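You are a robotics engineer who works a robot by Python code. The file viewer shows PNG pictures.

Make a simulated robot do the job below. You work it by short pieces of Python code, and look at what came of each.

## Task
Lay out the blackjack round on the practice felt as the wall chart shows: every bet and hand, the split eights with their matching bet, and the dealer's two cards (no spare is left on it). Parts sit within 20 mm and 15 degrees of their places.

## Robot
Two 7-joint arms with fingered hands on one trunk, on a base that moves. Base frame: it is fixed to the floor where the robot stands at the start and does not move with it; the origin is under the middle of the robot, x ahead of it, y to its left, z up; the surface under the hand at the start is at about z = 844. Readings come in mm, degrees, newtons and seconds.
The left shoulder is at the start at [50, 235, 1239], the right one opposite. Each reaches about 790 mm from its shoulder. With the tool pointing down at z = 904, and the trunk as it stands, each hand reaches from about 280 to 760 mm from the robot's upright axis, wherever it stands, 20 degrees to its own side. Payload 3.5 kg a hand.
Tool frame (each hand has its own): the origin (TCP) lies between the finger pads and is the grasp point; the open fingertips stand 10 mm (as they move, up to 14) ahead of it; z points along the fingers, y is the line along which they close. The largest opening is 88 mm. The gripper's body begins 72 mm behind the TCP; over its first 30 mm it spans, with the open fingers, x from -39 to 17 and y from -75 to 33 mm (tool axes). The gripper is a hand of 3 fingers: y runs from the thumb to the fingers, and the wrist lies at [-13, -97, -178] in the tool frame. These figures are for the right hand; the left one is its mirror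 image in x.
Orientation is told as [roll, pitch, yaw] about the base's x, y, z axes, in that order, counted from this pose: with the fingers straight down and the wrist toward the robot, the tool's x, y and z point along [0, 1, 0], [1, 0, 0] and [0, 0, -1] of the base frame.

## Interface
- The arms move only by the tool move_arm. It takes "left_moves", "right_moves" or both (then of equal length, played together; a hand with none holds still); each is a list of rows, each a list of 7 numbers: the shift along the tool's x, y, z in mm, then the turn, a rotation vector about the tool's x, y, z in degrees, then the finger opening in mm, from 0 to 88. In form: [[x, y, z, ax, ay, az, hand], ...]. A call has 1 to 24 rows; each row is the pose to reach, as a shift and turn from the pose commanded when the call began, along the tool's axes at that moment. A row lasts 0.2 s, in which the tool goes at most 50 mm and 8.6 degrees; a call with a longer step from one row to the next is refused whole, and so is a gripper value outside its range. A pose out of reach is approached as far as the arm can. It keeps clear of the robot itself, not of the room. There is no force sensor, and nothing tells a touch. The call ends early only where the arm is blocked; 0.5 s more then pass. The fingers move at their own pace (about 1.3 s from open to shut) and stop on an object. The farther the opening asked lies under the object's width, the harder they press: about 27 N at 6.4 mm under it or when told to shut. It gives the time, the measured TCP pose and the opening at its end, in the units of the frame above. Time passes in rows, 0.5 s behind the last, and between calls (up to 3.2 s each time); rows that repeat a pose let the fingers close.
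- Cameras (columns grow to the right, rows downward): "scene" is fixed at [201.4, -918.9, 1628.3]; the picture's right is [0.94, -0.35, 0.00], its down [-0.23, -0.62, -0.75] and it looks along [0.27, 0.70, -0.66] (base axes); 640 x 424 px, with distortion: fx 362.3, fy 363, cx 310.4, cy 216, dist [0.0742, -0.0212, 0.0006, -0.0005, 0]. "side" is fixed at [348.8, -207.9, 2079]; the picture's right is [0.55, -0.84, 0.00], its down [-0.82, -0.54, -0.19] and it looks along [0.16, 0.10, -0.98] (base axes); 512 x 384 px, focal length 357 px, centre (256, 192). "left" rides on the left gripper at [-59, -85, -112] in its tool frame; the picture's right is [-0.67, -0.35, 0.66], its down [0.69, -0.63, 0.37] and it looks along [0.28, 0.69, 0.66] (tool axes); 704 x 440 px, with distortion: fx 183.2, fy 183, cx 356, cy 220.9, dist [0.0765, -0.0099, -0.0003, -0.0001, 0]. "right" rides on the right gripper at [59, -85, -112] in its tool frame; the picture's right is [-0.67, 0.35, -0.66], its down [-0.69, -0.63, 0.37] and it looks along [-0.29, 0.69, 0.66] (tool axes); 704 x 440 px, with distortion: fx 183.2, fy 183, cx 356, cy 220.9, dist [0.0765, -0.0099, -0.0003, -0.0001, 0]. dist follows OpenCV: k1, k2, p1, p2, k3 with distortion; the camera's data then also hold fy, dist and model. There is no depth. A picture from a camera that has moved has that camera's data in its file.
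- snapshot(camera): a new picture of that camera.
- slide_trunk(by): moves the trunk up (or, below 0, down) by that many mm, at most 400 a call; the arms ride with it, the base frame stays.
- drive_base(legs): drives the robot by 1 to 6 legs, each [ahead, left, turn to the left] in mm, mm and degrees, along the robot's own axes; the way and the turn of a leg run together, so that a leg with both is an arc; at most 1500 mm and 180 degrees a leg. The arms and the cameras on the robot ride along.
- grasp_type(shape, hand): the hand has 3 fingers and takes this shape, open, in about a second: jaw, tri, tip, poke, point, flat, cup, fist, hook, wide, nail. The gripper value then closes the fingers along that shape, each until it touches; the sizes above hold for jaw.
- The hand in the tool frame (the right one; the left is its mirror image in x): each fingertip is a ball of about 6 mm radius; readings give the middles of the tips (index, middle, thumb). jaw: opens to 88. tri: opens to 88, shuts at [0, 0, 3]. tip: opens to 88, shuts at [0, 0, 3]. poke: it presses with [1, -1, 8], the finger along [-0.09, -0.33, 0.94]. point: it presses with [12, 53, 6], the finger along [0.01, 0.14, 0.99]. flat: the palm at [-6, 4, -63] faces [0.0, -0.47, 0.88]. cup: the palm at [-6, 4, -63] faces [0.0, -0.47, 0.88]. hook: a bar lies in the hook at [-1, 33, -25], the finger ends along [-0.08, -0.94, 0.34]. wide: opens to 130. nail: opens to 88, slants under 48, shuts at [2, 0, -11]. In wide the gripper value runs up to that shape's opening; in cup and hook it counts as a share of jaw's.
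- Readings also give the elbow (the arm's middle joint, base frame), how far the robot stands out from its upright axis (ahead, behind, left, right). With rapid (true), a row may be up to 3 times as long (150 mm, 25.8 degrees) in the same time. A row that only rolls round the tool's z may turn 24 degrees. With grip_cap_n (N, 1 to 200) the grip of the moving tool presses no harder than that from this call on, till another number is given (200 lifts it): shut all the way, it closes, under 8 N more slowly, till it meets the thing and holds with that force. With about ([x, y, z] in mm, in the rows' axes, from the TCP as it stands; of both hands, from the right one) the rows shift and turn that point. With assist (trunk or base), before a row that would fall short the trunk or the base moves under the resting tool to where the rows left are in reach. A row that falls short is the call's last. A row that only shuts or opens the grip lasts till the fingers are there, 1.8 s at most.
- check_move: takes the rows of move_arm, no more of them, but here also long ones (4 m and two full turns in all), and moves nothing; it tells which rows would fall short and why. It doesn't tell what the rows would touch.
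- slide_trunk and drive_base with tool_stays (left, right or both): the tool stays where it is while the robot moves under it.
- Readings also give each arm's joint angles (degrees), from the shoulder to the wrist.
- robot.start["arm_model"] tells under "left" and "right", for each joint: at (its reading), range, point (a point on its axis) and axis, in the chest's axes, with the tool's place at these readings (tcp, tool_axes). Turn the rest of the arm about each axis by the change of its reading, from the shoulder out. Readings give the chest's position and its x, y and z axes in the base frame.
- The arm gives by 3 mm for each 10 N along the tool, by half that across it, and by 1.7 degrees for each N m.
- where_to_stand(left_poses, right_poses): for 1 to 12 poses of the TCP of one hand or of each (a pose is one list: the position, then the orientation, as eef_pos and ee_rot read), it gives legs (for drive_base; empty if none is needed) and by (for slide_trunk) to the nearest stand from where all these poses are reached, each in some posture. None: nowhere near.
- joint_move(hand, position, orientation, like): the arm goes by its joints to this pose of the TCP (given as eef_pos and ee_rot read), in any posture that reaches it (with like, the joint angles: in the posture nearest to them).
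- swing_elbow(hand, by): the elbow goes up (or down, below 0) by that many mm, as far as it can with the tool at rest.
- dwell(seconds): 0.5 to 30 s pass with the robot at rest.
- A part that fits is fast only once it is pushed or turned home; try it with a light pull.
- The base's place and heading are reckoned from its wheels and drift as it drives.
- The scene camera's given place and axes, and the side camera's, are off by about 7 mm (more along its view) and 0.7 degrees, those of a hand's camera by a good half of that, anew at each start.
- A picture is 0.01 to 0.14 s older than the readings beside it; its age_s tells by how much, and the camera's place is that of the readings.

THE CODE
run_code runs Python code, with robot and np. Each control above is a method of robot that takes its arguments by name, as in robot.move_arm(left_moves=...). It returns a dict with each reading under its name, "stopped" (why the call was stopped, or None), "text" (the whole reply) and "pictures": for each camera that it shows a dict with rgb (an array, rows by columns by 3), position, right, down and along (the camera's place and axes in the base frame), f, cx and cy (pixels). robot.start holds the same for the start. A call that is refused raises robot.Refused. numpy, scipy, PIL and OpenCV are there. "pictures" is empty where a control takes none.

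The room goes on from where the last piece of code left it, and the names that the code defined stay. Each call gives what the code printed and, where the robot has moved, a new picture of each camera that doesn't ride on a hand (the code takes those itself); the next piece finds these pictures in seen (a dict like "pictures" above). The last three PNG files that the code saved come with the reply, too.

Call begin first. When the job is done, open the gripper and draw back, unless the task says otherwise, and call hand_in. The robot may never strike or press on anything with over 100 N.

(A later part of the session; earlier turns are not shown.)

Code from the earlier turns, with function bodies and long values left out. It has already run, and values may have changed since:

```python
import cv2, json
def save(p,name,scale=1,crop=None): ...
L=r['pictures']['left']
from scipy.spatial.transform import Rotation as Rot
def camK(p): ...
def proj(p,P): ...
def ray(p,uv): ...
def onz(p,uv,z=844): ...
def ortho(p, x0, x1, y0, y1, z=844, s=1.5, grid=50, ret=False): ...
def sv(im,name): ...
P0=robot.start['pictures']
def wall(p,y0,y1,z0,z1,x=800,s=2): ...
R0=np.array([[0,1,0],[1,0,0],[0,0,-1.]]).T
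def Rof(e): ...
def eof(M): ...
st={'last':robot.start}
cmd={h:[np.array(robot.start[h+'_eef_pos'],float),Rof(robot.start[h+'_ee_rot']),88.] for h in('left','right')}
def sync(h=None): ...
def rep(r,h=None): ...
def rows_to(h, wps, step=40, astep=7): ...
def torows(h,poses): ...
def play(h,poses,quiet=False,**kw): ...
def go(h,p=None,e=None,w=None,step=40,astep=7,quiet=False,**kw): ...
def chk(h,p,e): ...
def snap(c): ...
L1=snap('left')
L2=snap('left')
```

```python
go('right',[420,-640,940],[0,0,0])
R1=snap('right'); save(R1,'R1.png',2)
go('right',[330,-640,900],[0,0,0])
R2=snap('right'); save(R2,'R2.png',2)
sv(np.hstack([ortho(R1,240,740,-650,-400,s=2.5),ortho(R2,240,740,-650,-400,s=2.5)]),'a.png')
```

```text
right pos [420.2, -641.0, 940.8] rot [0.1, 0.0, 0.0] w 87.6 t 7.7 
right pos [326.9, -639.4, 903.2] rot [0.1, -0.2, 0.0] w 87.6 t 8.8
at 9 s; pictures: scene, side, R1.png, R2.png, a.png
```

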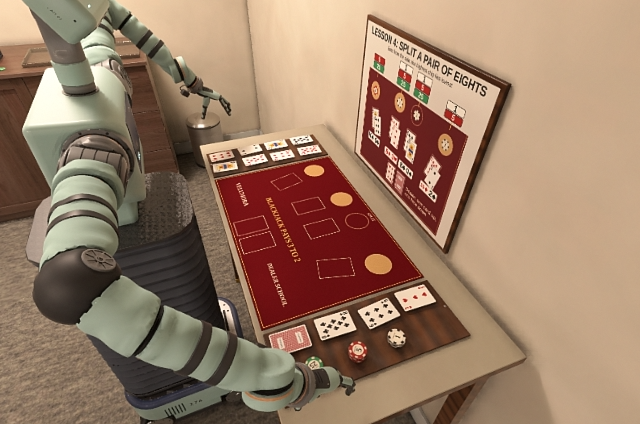

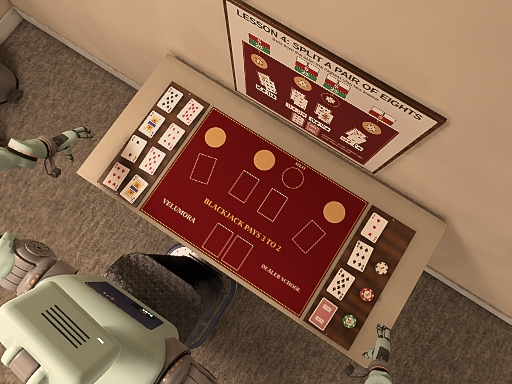

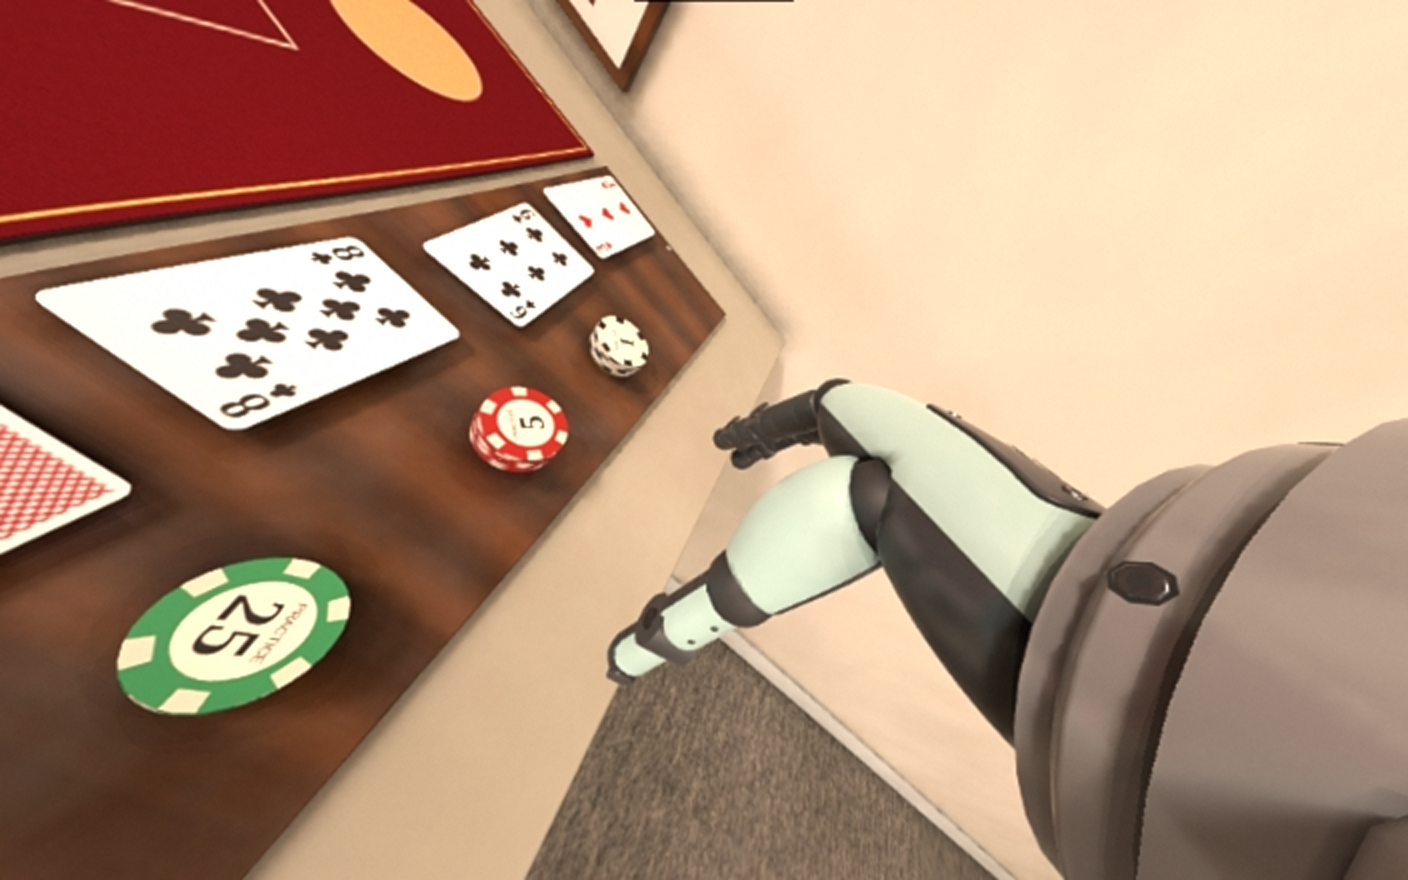

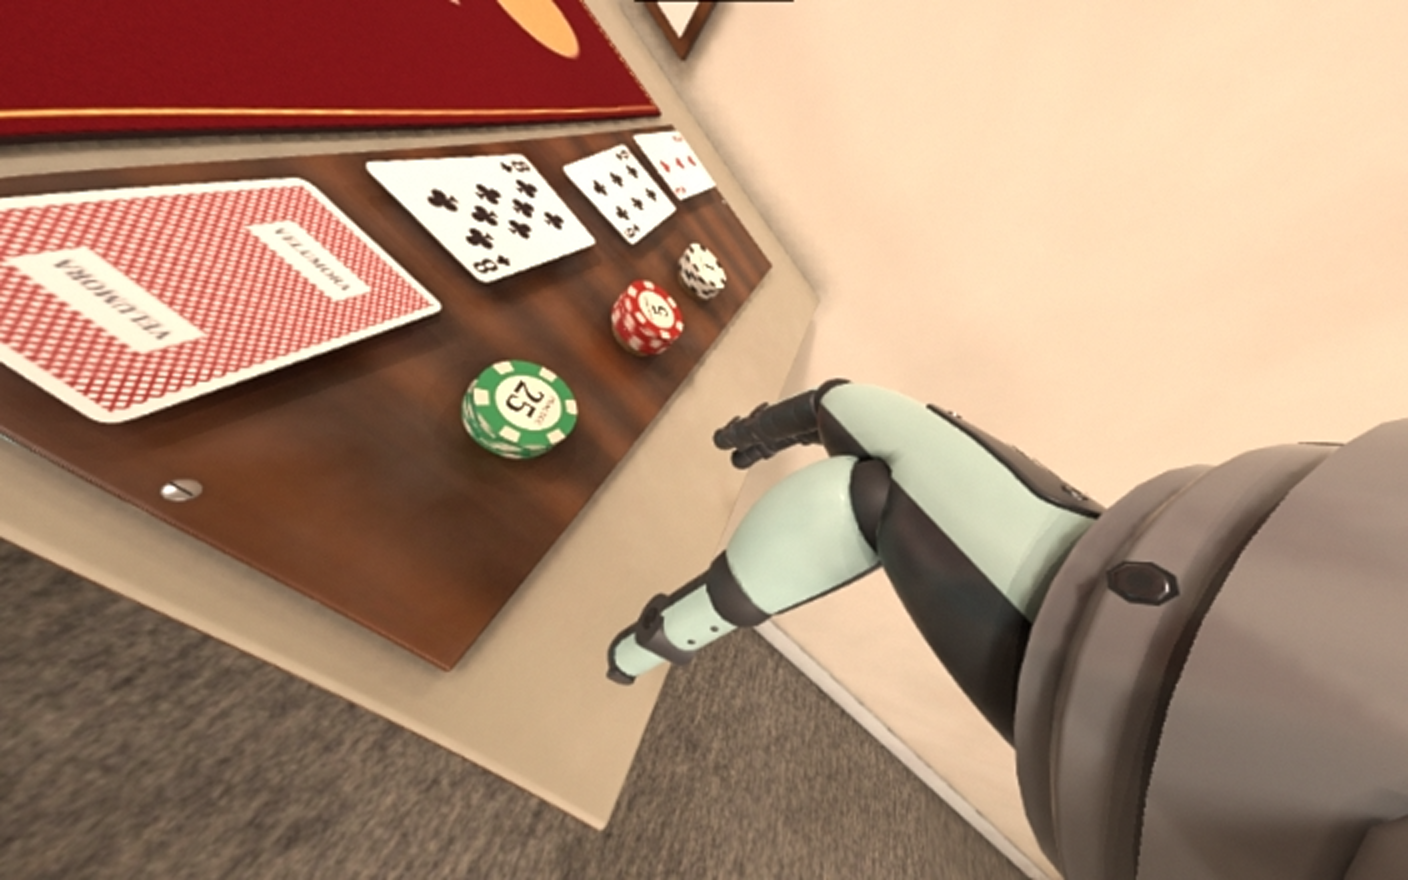

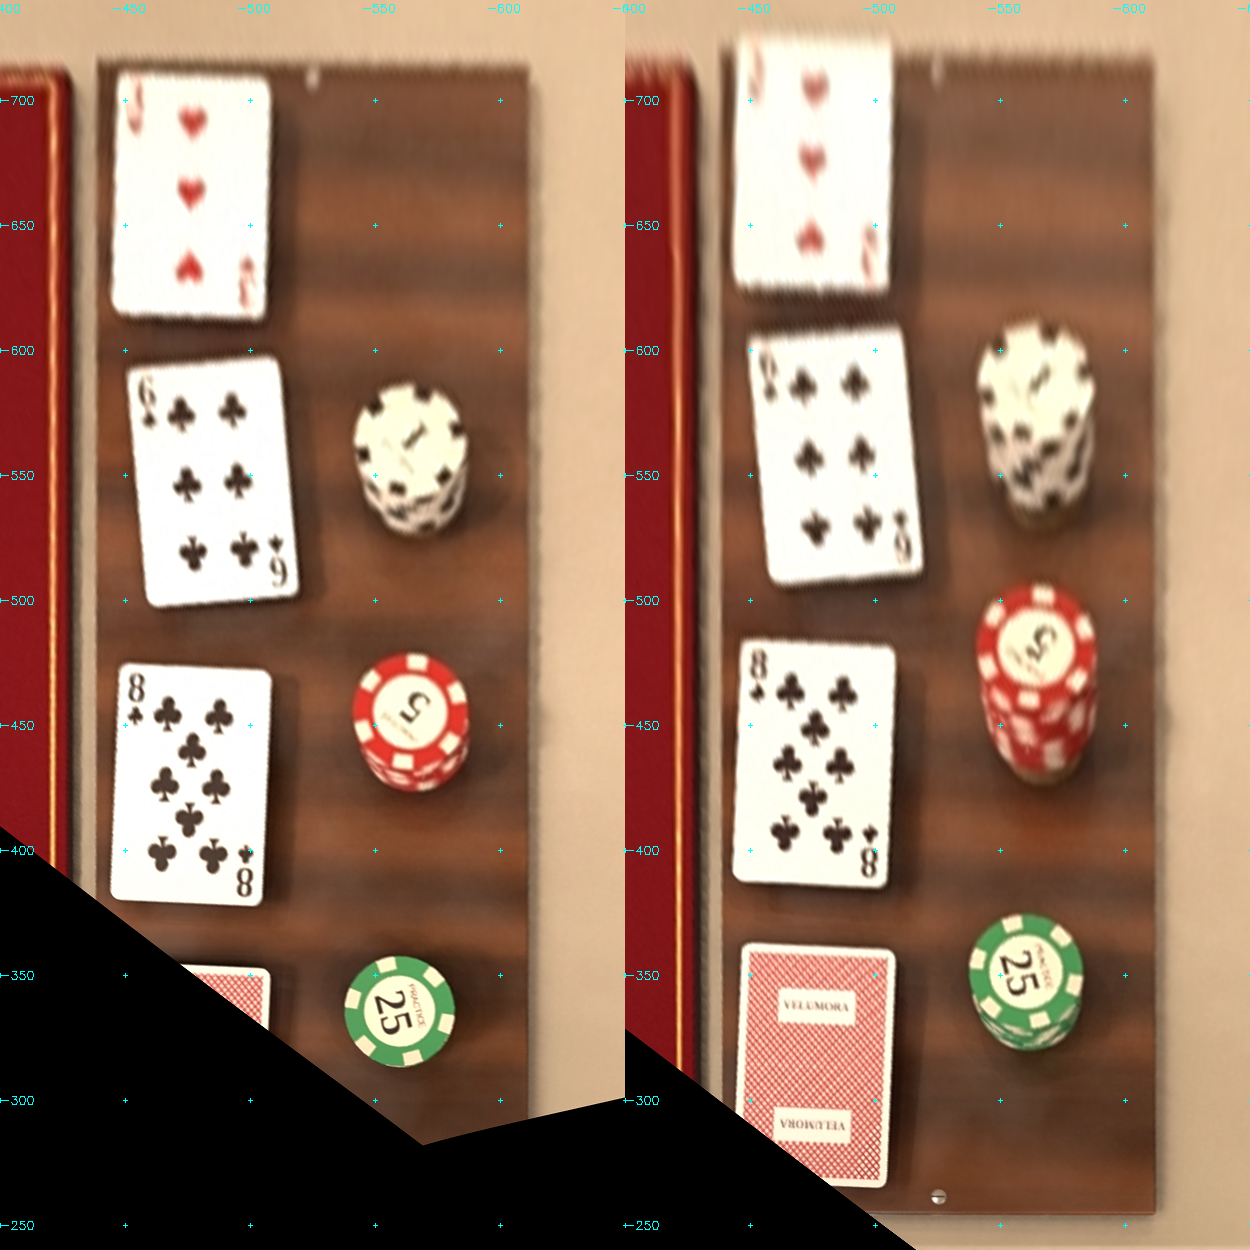

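```python
def dw(s=0.5,h=None,quiet=False):
    r=robot.dwell(seconds=s); st['last']=r
    if not quiet: rep(r,h)
    return r
r=dw(1.0); print(r['text'])
views={'right':[],'left':[]}
def view(h,keep=True,s=0.7):
    r=dw(s,h,quiet=True); p=snap(h)
    p['pos']=np.array(r[h+'_eef_pos'],float); p['M']=Rof(r[h+'_ee_rot']); p['tips']=np.array(r[h+'_fingertips']); p['base']=r['robot x, y, heading']; p['w']=r[h+'_width']
    if keep: views[h].append(p)
    print(h,'view',len(views[h])-1,p['pos'],np.round(eof(p['M']),1),'cmd',np.round(cmd[h][0],1),np.round(eof(cmd[h][1]),1),'w',p['w'],'base',p['base'],'chest',r['chest position'])
    return p
v=view('right')
print(v['M'].T@(v['position']-v['pos']), v['M'].T@v['along'], v['M'].T@v['right'])
for p,e in [([400,-600,930],[0,0,0]),([500,-600,930],[0,0,0]),([500,-560,950],[0,0,40]),([450,-480,950],[0,0,70])]:
    go('right',p,e); view('right')
```

```text
left pos [330.3, 461.2, 978.5] rot [-0.2, 0.0, 0.1] w 87.8 t 9.8 
right pos [327.1, -639.5, 903.0] rot [0.1, 0.0, 0.0] w 87.6 t 9.8 
time_s: 9.8
left_eef_pos: [330.3, 461.2, 978.5]
left_ee_rot: [-0.2, 0.0, 0.1]
left_width: 87.8
left_shape: jaw
left_fingertips: [[-4.9, 49.0, 1.6], [8.8, 49.9, 3.1], [-0.2, -49.9, 0.3]]
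left_joint angles: [17.6, 123.0, -55.6, 127.1, 38.1, -13.6, 81.5]
left_elbow: [40.7, 506.3, 1374.5]
right_eef_pos: [327.1, -639.5, 903.0]
right_ee_rot: [0.1, 0.0, 0.0]
right_width: 87.6
right_shape: jaw
right_fingertips: [[4.3, 49.6, 2.0], [-9.2, 49.5, 3.5], [0.0, -49.9, 1.4]]
right_joint angles: [-18.8, 100.1, -22.6, 81.3, 162.4, -22.9, -55.6]
right_elbow: [34.3, -540.4, 1259.5]
trunk travel left (down, up): [-300.0, 155.0]
robot x, y, heading: [-1.5, 0.1, 0.1]
stands out: [395.0, 230.0, 572.0, 710.0]
chest position: [-10.1, -0.3, 1225.2]
chest axes: [[0.9979, 0.0, -0.0647], [0.0, 1.0, 0.0005], [0.0647, -0.0005, 0.9979]]
right view 0 [ 327.1 -639.5  903. ] [0.1 0.  0. ] cmd [ 330. -640.  900.] [0. 0. 0.] w 87.6 base [-1.5, 0.1, 0.1] chest [-10.1, -0.3, 1225.2]
[  57.69608733  -85.1        -112.29947242] [-0.2856548   0.6935      0.66140245] [-0.67005753  0.3488     -0.65517047]
right pos [398.2, -599.1, 933.6] rot [0.1, 0.1, 0.1] w 87.6 t 11.4 
right view 1 [ 397.2 -598.1  932.9] [0.1 0.  0.1] cmd [ 400. -600.  930.] [0. 0. 0.] w 87.6 base [-1.5, 0.1, 0.1] chest [-9.6, -0.8, 1225.3]
right pos [498.3, -601.3, 932.2] rot [0.2, 0.1, 0.2] w 87.6 t 13.2 
right view 2 [ 497.8 -599.4  932.1] [0.1 0.  0.1] cmd [ 500. -600.  930.] [0. 0. 0.] w 87.6 base [-1.5, 0.1, 0.1] chest [-9.2, 0.7, 1224.1]
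right pos [496.7, -558.6, 953.4] rot [0.0, -0.3, 40.3] w 87.6 t 15.4 
right view 3 [ 496.8 -558.6  953.3] [ 0.1 -0.1 40. ] cmd [ 500. -560.  950.] [ 0.  0. 40.] w 87.6 base [-1.5, 0.1, 0.1] chest [-9.1, 0.8, 1224.1]
right pos [450.0, -480.6, 951.1] rot [0.1, 0.2, 70.3] w 87.6 t 17.6 
right view 4 [ 449.9 -480.4  950.6] [ 0.2  0.2 70.2] cmd [ 450. -480.  950.] [ 0.  0. 70.] w 87.6 base [-1.5, 0.1, 0.1] chest [-8.7, -0.9, 1223.2]
at 18 s; pictures: scene, side
```

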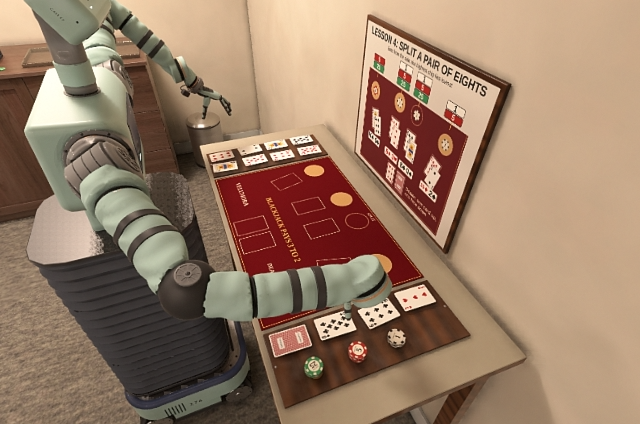

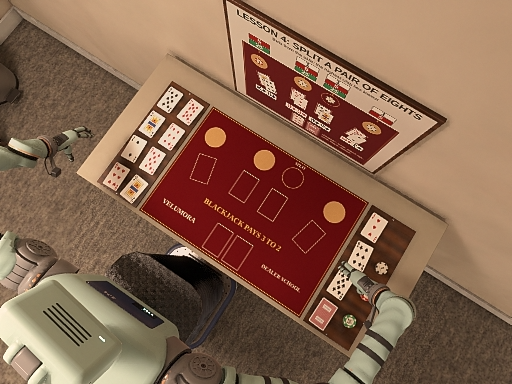

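```python
for p,e in [([400,-480,930],[0,0,70]),([400,-520,930],[0,0,30]),([420,-560,950],[0,0,-30]),([340,-620,930],[0,-20,0])]:
    print(chk('right',p,e).split('\n')[0])
    go('right',p,e); view('right')
print(Rof([0,-45,0]))
print(chk('right',[300,-640,890],[0,-45,0]))
ims=[cv2.resize(v['rgb'],None,fx=.75,fy=.75) for v in views['right'][:9]]
sv(np.vstack([np.hstack(ims[i:i+3]) for i in (0,3,6)]),'a.png')
```

```text
every row is in reach
right pos [396.8, -481.2, 932.8] rot [0.1, 0.2, 70.2] w 87.6 t 19.1 
right view 5 [ 398.9 -481.   932.6] [ 0.2  0.2 70.2] cmd [ 400. -480.  930.] [ 0.  0. 70.] w 87.6 base [-1.5, 0.1, 0.1] chest [-8.6, -1.4, 1224.7]
every row is in reach
right pos [397.8, -519.1, 933.1] rot [0.0, 0.2, 29.9] w 87.6 t 21.3 
right view 6 [ 398.  -519.1  933.1] [-0.   0.1 30. ] cmd [ 400. -520.  930.] [ 0.  0. 30.] w 87.6 base [-1.5, 0.1, 0.1] chest [-8.9, -1.5, 1225.0]
every row is in reach
right pos [419.0, -560.7, 951.8] rot [0.2, -0.4, -30.1] w 87.6 t 24.3 
right view 7 [ 419.  -560.5  951.9] [  0.2  -0.3 -30.1] cmd [ 420. -560.  950.] [  0.   0. -30.] w 87.6 base [-1.5, 0.1, 0.1] chest [-8.8, -1.4, 1225.0]
every row is in reach
right pos [336.4, -621.9, 933.4] rot [-0.1, -20.0, 0.0] w 87.5 t 27.1 
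right view 8 [ 336.5 -620.3  933.5] [ -0.1 -20.    0. ] cmd [ 340. -620.  930.] [  0. -20.  -0.] w 87.5 base [-1.5, 0.1, 0.1] chest [-11.1, -0.7, 1223.1]
[[ 0.          0.70710678  0.70710678]
 [ 1.          0.          0.        ]
 [ 0.          0.70710678 -0.70710678]]
every row is in reach
right fingertips at the last pose, as now bent (base frame): [[334.0, -634.0, 926.0], [335.0, -648.0, 926.0], [263.0, -639.0, 857.0]]
at 28 s; pictures: scene, side, a.png
```

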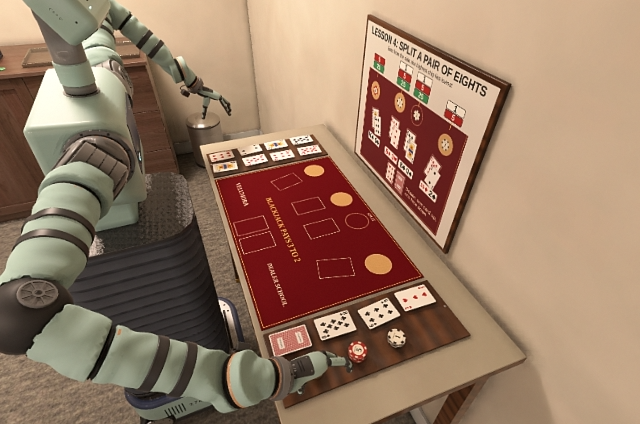

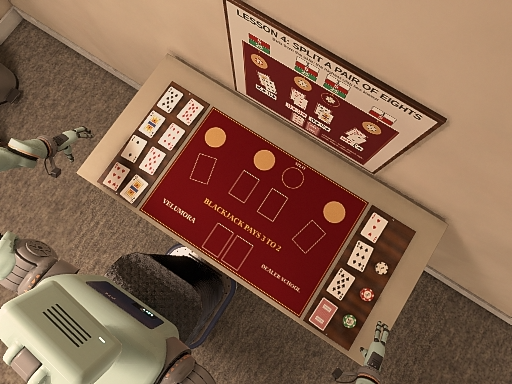

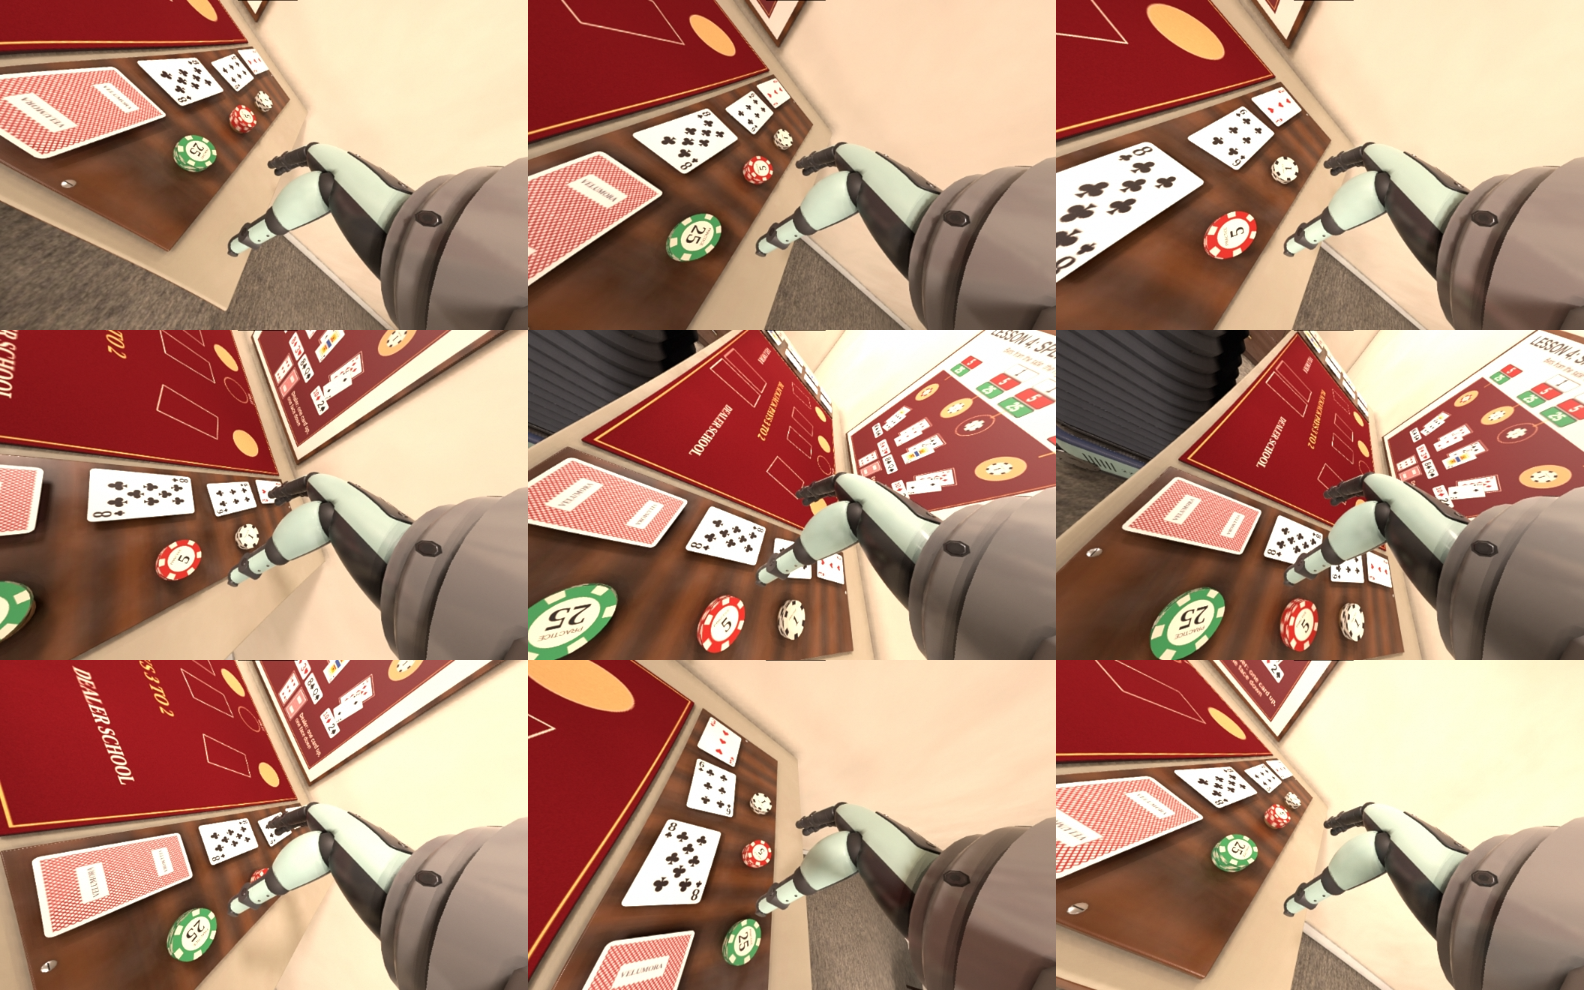

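```python
print(chk('right',[330,-655,895],[0,-52,0]).split('\n')[0])
go('right',[330,-655,935],[0,-52,0],w=20)
go('right',[330,-655,897],step=15)
v=view('right')
def virt(p,target,fov=40,size=(1400,800),up=(0,0,1)):
    c=np.array(p['position'],float); a=np.array(target,float)-c; a/=np.linalg.norm(a)
    r=np.cross(a,up); r/=np.linalg.norm(r); d=np.cross(a,r)
    f=size[0]/2/np.tan(np.radians(fov/2))
    U,V=np.meshgrid(np.arange(size[0])-size[0]/2,np.arange(size[1])-size[1]/2)
    P=c+300*(a+U[...,None]/f*r+V[...,None]/f*d)
    uv=proj(p,P).astype(np.float32)
    return cv2.remap(p['rgb'],uv[...,0],uv[...,1],cv2.INTER_CUBIC)
save(v,'R1.png',2)
sv(virt(v,[340,-520,850],70),'a.png')
```

```text
every row is in reach
right pos [328.5, -653.8, 938.1] rot [0.1, -52.2, 0.2] w 22.1 t 29.4 
right pos [327.1, -653.2, 900.0] rot [0.1, -52.2, 0.2] w 19.2 t 30.5 
right view 9 [ 327.5 -653.5  900.2] [  0.  -52.1   0.2] cmd [ 330. -655.  897.] [  0. -52.   0.] w 19.2 base [-1.5, 0.1, 0.1] chest [-11.3, -0.6, 1223.1]
at 31 s; pictures: scene, side, R1.png, a.png
```

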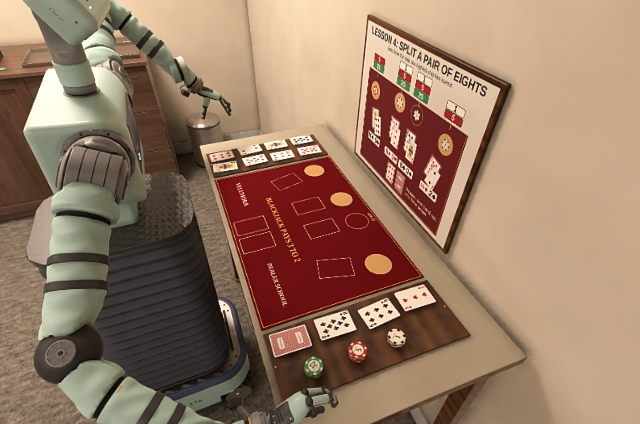

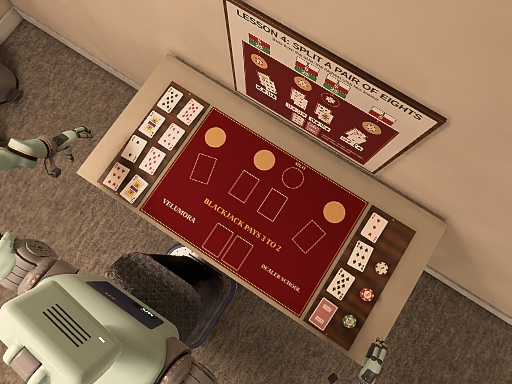

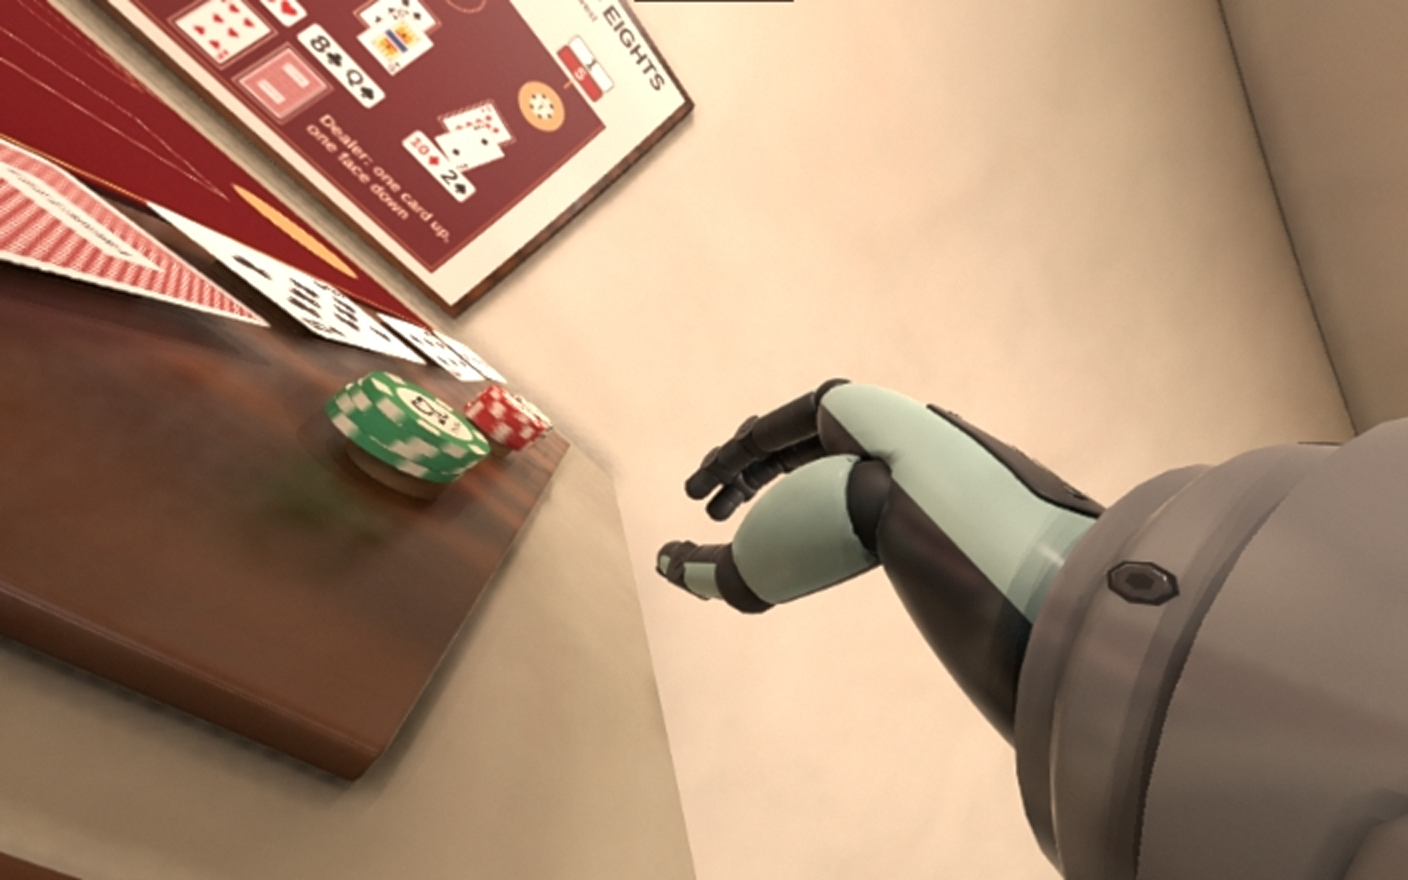

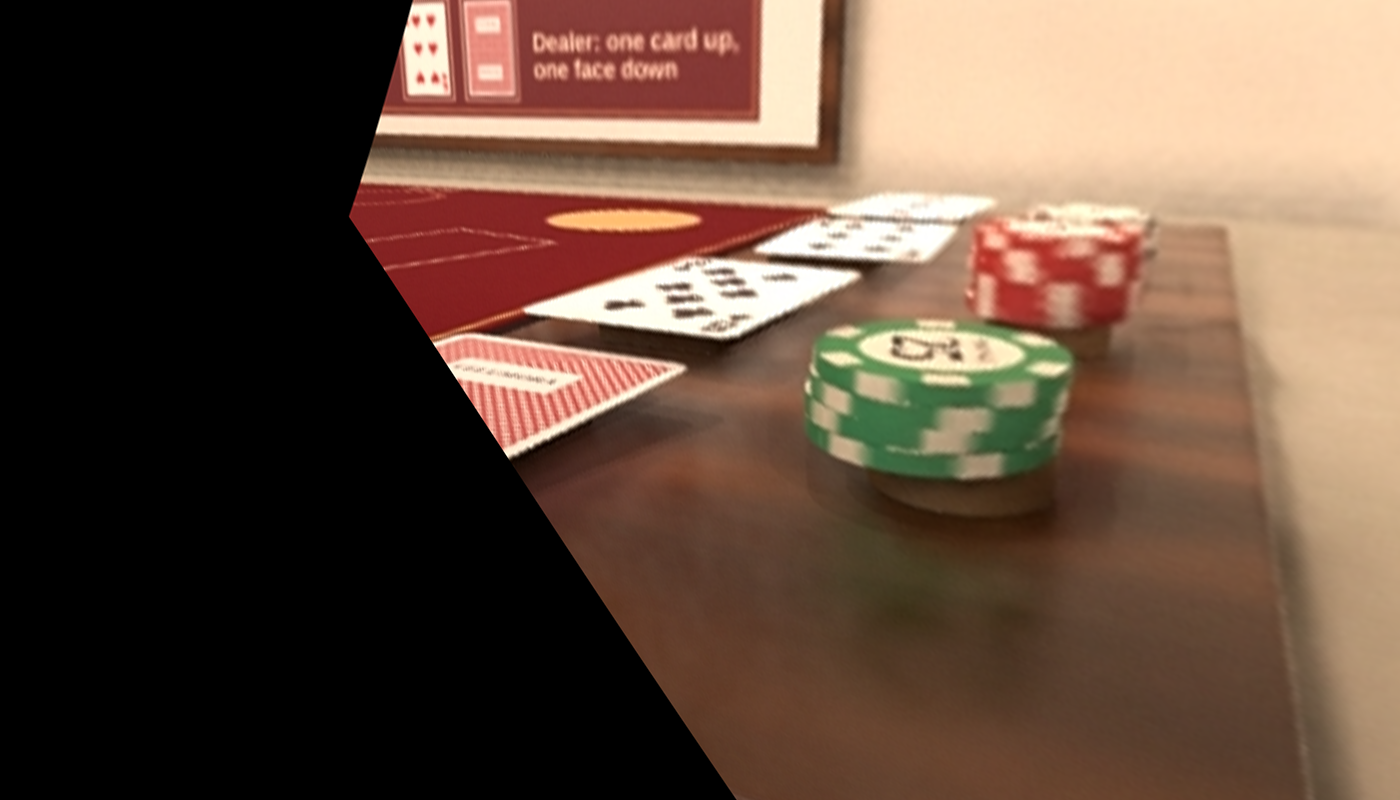

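```python
go('right',[330,-655,960],step=30)
go('right',[400,-560,980],[0,0,0],w=88)
for p,e in [([450,-380,950],[0,0,0]),([560,-330,930],[0,0,20]),([480,-200,950],[0,0,60]),([560,-150,960],[0,0,20])]:
    print(chk('right',p,e).split('\n')[0])
    go('right',p,e); view('right')
print(chk('right',[580,-250,1150],[0,-40,10]).split('\n')[0])
go('right',[580,-250,1150],[0,-40,10]); v=view('right')
save(v,'R1.png',2); sv(wall(v,-450,250,820,1400),'a.png')
```

```text
right pos [328.5, -653.7, 964.0] rot [0.0, -52.1, 0.2] w 19.2 t 32.4 
right pos [397.3, -560.5, 982.2] rot [0.2, -0.1, 0.1] w 79.6 t 34.6 
every row is in reach
right pos [447.7, -380.8, 951.9] rot [-0.1, 0.0, 0.1] w 79.6 t 36.8 
right view 10 [ 447.6 -380.9  951.9] [0.  0.  0.2] cmd [ 450. -380.  950.] [ 0.  0. -0.] w 79.6 base [-1.5, 0.1, 0.1] chest [-8.9, -0.1, 1225.8]
right hand would fall short: row 1 (row 1: joint 1, 2 at its end (1 is at the shoulder); short by 75.0 mm and 12.0 degrees; another posture of the arm reaches the last pose; with assist the robot looks for a place from which the rows are in reach)
right pos [490.3, -361.2, 945.2] rot [-0.3, 0.0, 7.5] w 79.6 t 39.1 
right view 11 [ 489.1 -361.5  945.1] [-0.3 -0.1  7.5] cmd [ 560. -330.  930.] [ 0.  0. 20.] w 79.6 base [-1.5, 0.1, 0.1] chest [-8.9, -0.1, 1226.0]
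right hand would fall short: row 1 (row 1: joint 1, 2 at its end (1 is at the shoulder); short by 21.0 mm and 5.0 degrees; another posture of the arm reaches the last pose; with assist the robot looks for a place from which the rows are in reach)
right pos [443.1, -233.2, 963.7] rot [-0.3, 0.0, 42.8] w 79.6 t 42.1 
right view 12 [ 442.9 -233.2  963.7] [-0.3  0.  42.8] cmd [ 480. -200.  950.] [ 0.  0. 60.] w 79.6 base [-1.5, 0.1, 0.1] chest [-8.7, 0.1, 1225.5]
right hand would fall short: row 1 (row 1: joint 1, 2 at its end (1 is at the shoulder); short by 93.0 mm and 39.0 degrees; another posture of the arm reaches the last pose; with assist the robot looks for a place from which the rows are in reach)
right pos [446.0, -232.8, 963.7] rot [-0.4, 0.0, 41.8] w 79.6 t 44.0 
right view 13 [ 445.8 -232.9  963.5] [-0.4  0.  41.8] cmd [ 560. -150.  960.] [ 0.  0. 20.] w 79.6 base [-1.5, 0.1, 0.1] chest [-8.2, 1.1, 1224.5]
every row is in reach
right pos [501.0, -318.0, 1152.8] rot [0.0, -40.1, 32.0] w 79.6 t 47.0 
right view 14 [ 501.5 -317.9 1152.7] [ -0.1 -40.1  32. ] cmd [ 580. -250. 1150.] [  0. -40.  10.] w 79.6 base [-1.5, 0.1, 0.1] chest [-9.8, -0.3, 1225.0]
at 48 s; pictures: scene, side, R1.png, a.png
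```

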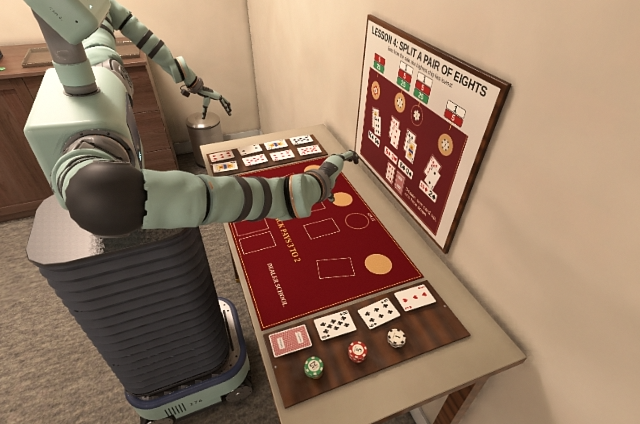

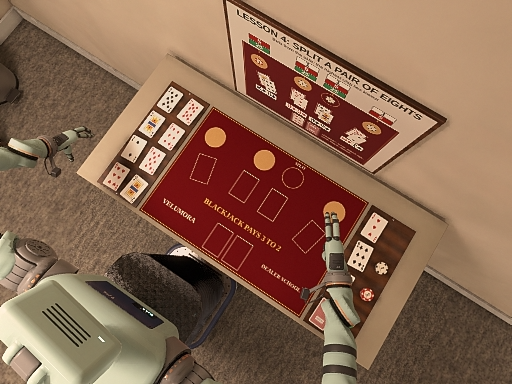

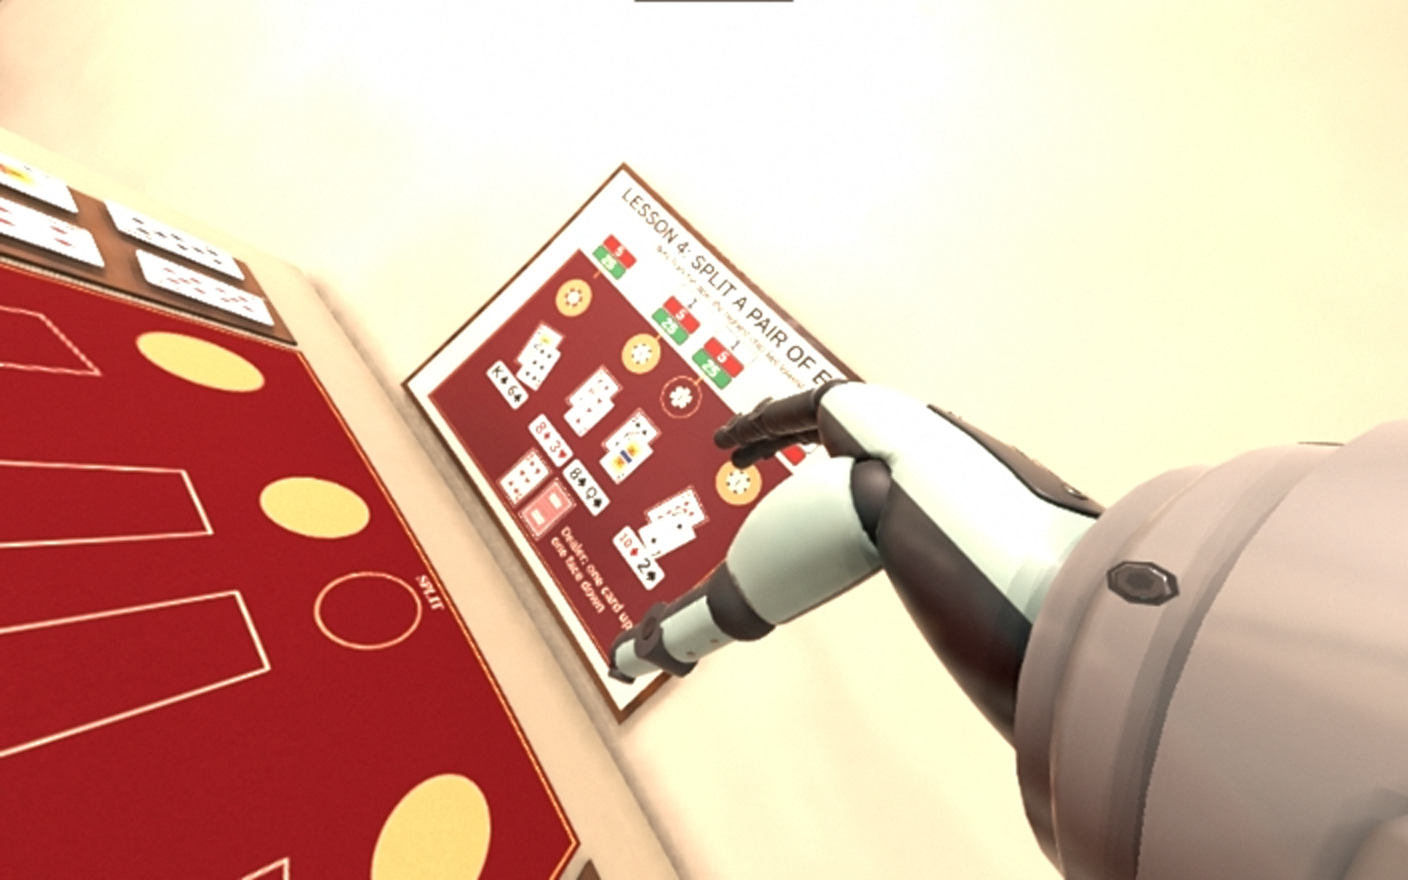

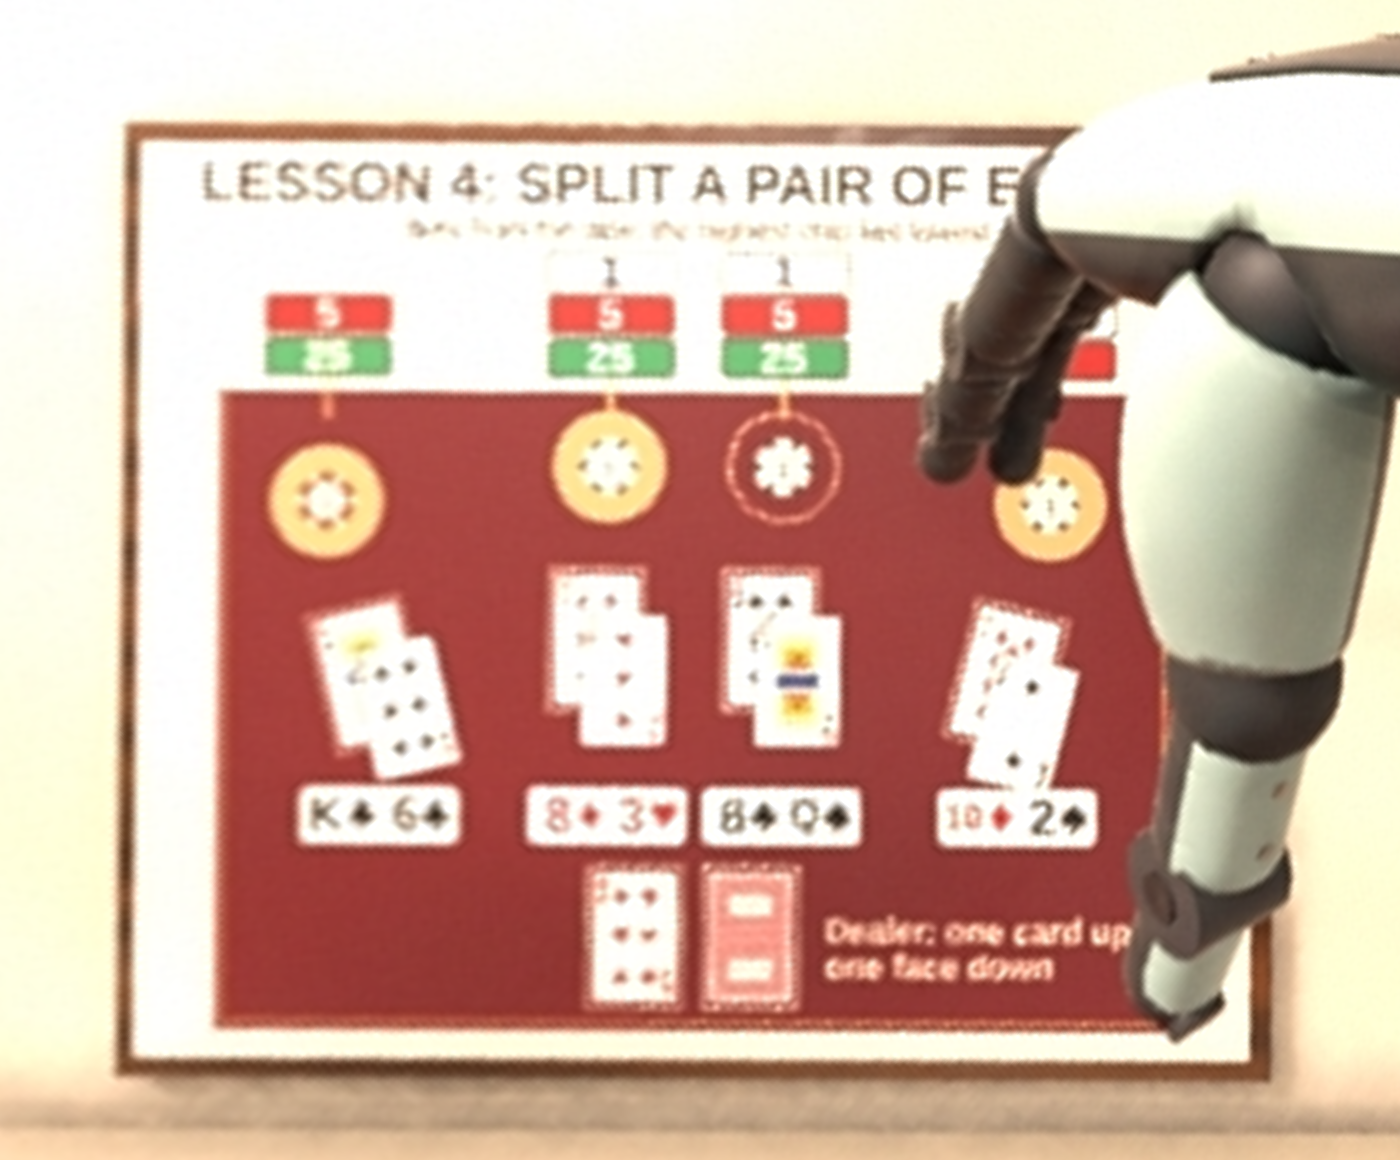

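```python
sync()
print(st['last']['text'])
AM=robot.start['arm_model']
def fk_chest(h,q):
    m=AM[h]; T=np.eye(4); pts=[]
    for i in range(7):
        a=np.array(m['axis'][i]); a=a/np.linalg.norm(a); p=np.array(m['point'][i])
        pts.append((T@np.r_[p,1])[:3])
        Ri=Rot.from_rotvec(a*np.radians(q[i]-m['at'][i])).as_matrix()
        Ti=np.eye(4); Ti[:3,:3]=Ri; Ti[:3,3]=p-Ri@p
        T=T@Ti
    return (T@np.r_[m['tcp'],1])[:3], T[:3,:3]@np.array(m['tool_axes']).T, np.array(pts)
def chest(r=None):
    r=r or st['last']; return np.array(r['chest position'],float),np.array(r['chest axes'],float).T
def fk(h,q,ch=None):
    c,C=ch or chest(); p,M,pts=fk_chest(h,q); return c+C@p,C@M,c+pts@C.T
for h in('left','right'):
    p,M,pts=fk(h,st['last'][h+'_joint angles']); print(p,eof(M),pts[3])
```

```text
time_s: 47.8
left_eef_pos: [329.6, 461.3, 977.9]
left_ee_rot: [-0.2, 0.0, 0.1]
left_width: 87.8
left_shape: jaw
left_fingertips: [[-4.9, 49.0, 1.6], [8.8, 49.9, 3.1], [-0.2, -49.9, 0.3]]
left_joint angles: [19.1, 123.1, -56.7, 127.3, 39.5, -13.7, 80.1]
left_elbow: [37.8, 503.4, 1370.3]
right_eef_pos: [501.5, -317.9, 1152.7]
right_ee_rot: [-0.1, -40.1, 32.0]
right_width: 79.6
right_shape: jaw
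right_fingertips: [[5.3, 48.4, 2.6], [-8.1, 50.1, 3.0], [0.1, -49.6, 1.0]]
right_joint angles: [-40.8, 120.3, 27.2, 111.2, 72.4, 19.7, 23.7]
right_elbow: [96.6, -504.1, 1352.3]
trunk travel left (down, up): [-300.0, 155.0]
robot x, y, heading: [-1.5, 0.1, 0.1]
stands out: [549.0, 230.0, 573.0, 577.0]
chest position: [-9.8, -0.3, 1225.0]
chest axes: [[0.9978, 0.0, -0.066], [0.0, 1.0, -0.0002], [0.066, 0.0002, 0.9978]]
[328.18078721 462.07263071 980.52732994] [-0.16227705 -0.17250186  0.09733715] [  39.03866835  506.36013473 1369.5840233 ]
[ 497.16516218 -316.84168018 1155.93722177] [ -0.29317738 -40.12148143  32.16298387] [  95.33603052 -501.66651396 1353.35277279]
at 48 s; pictures: none, as the robot has not moved
```

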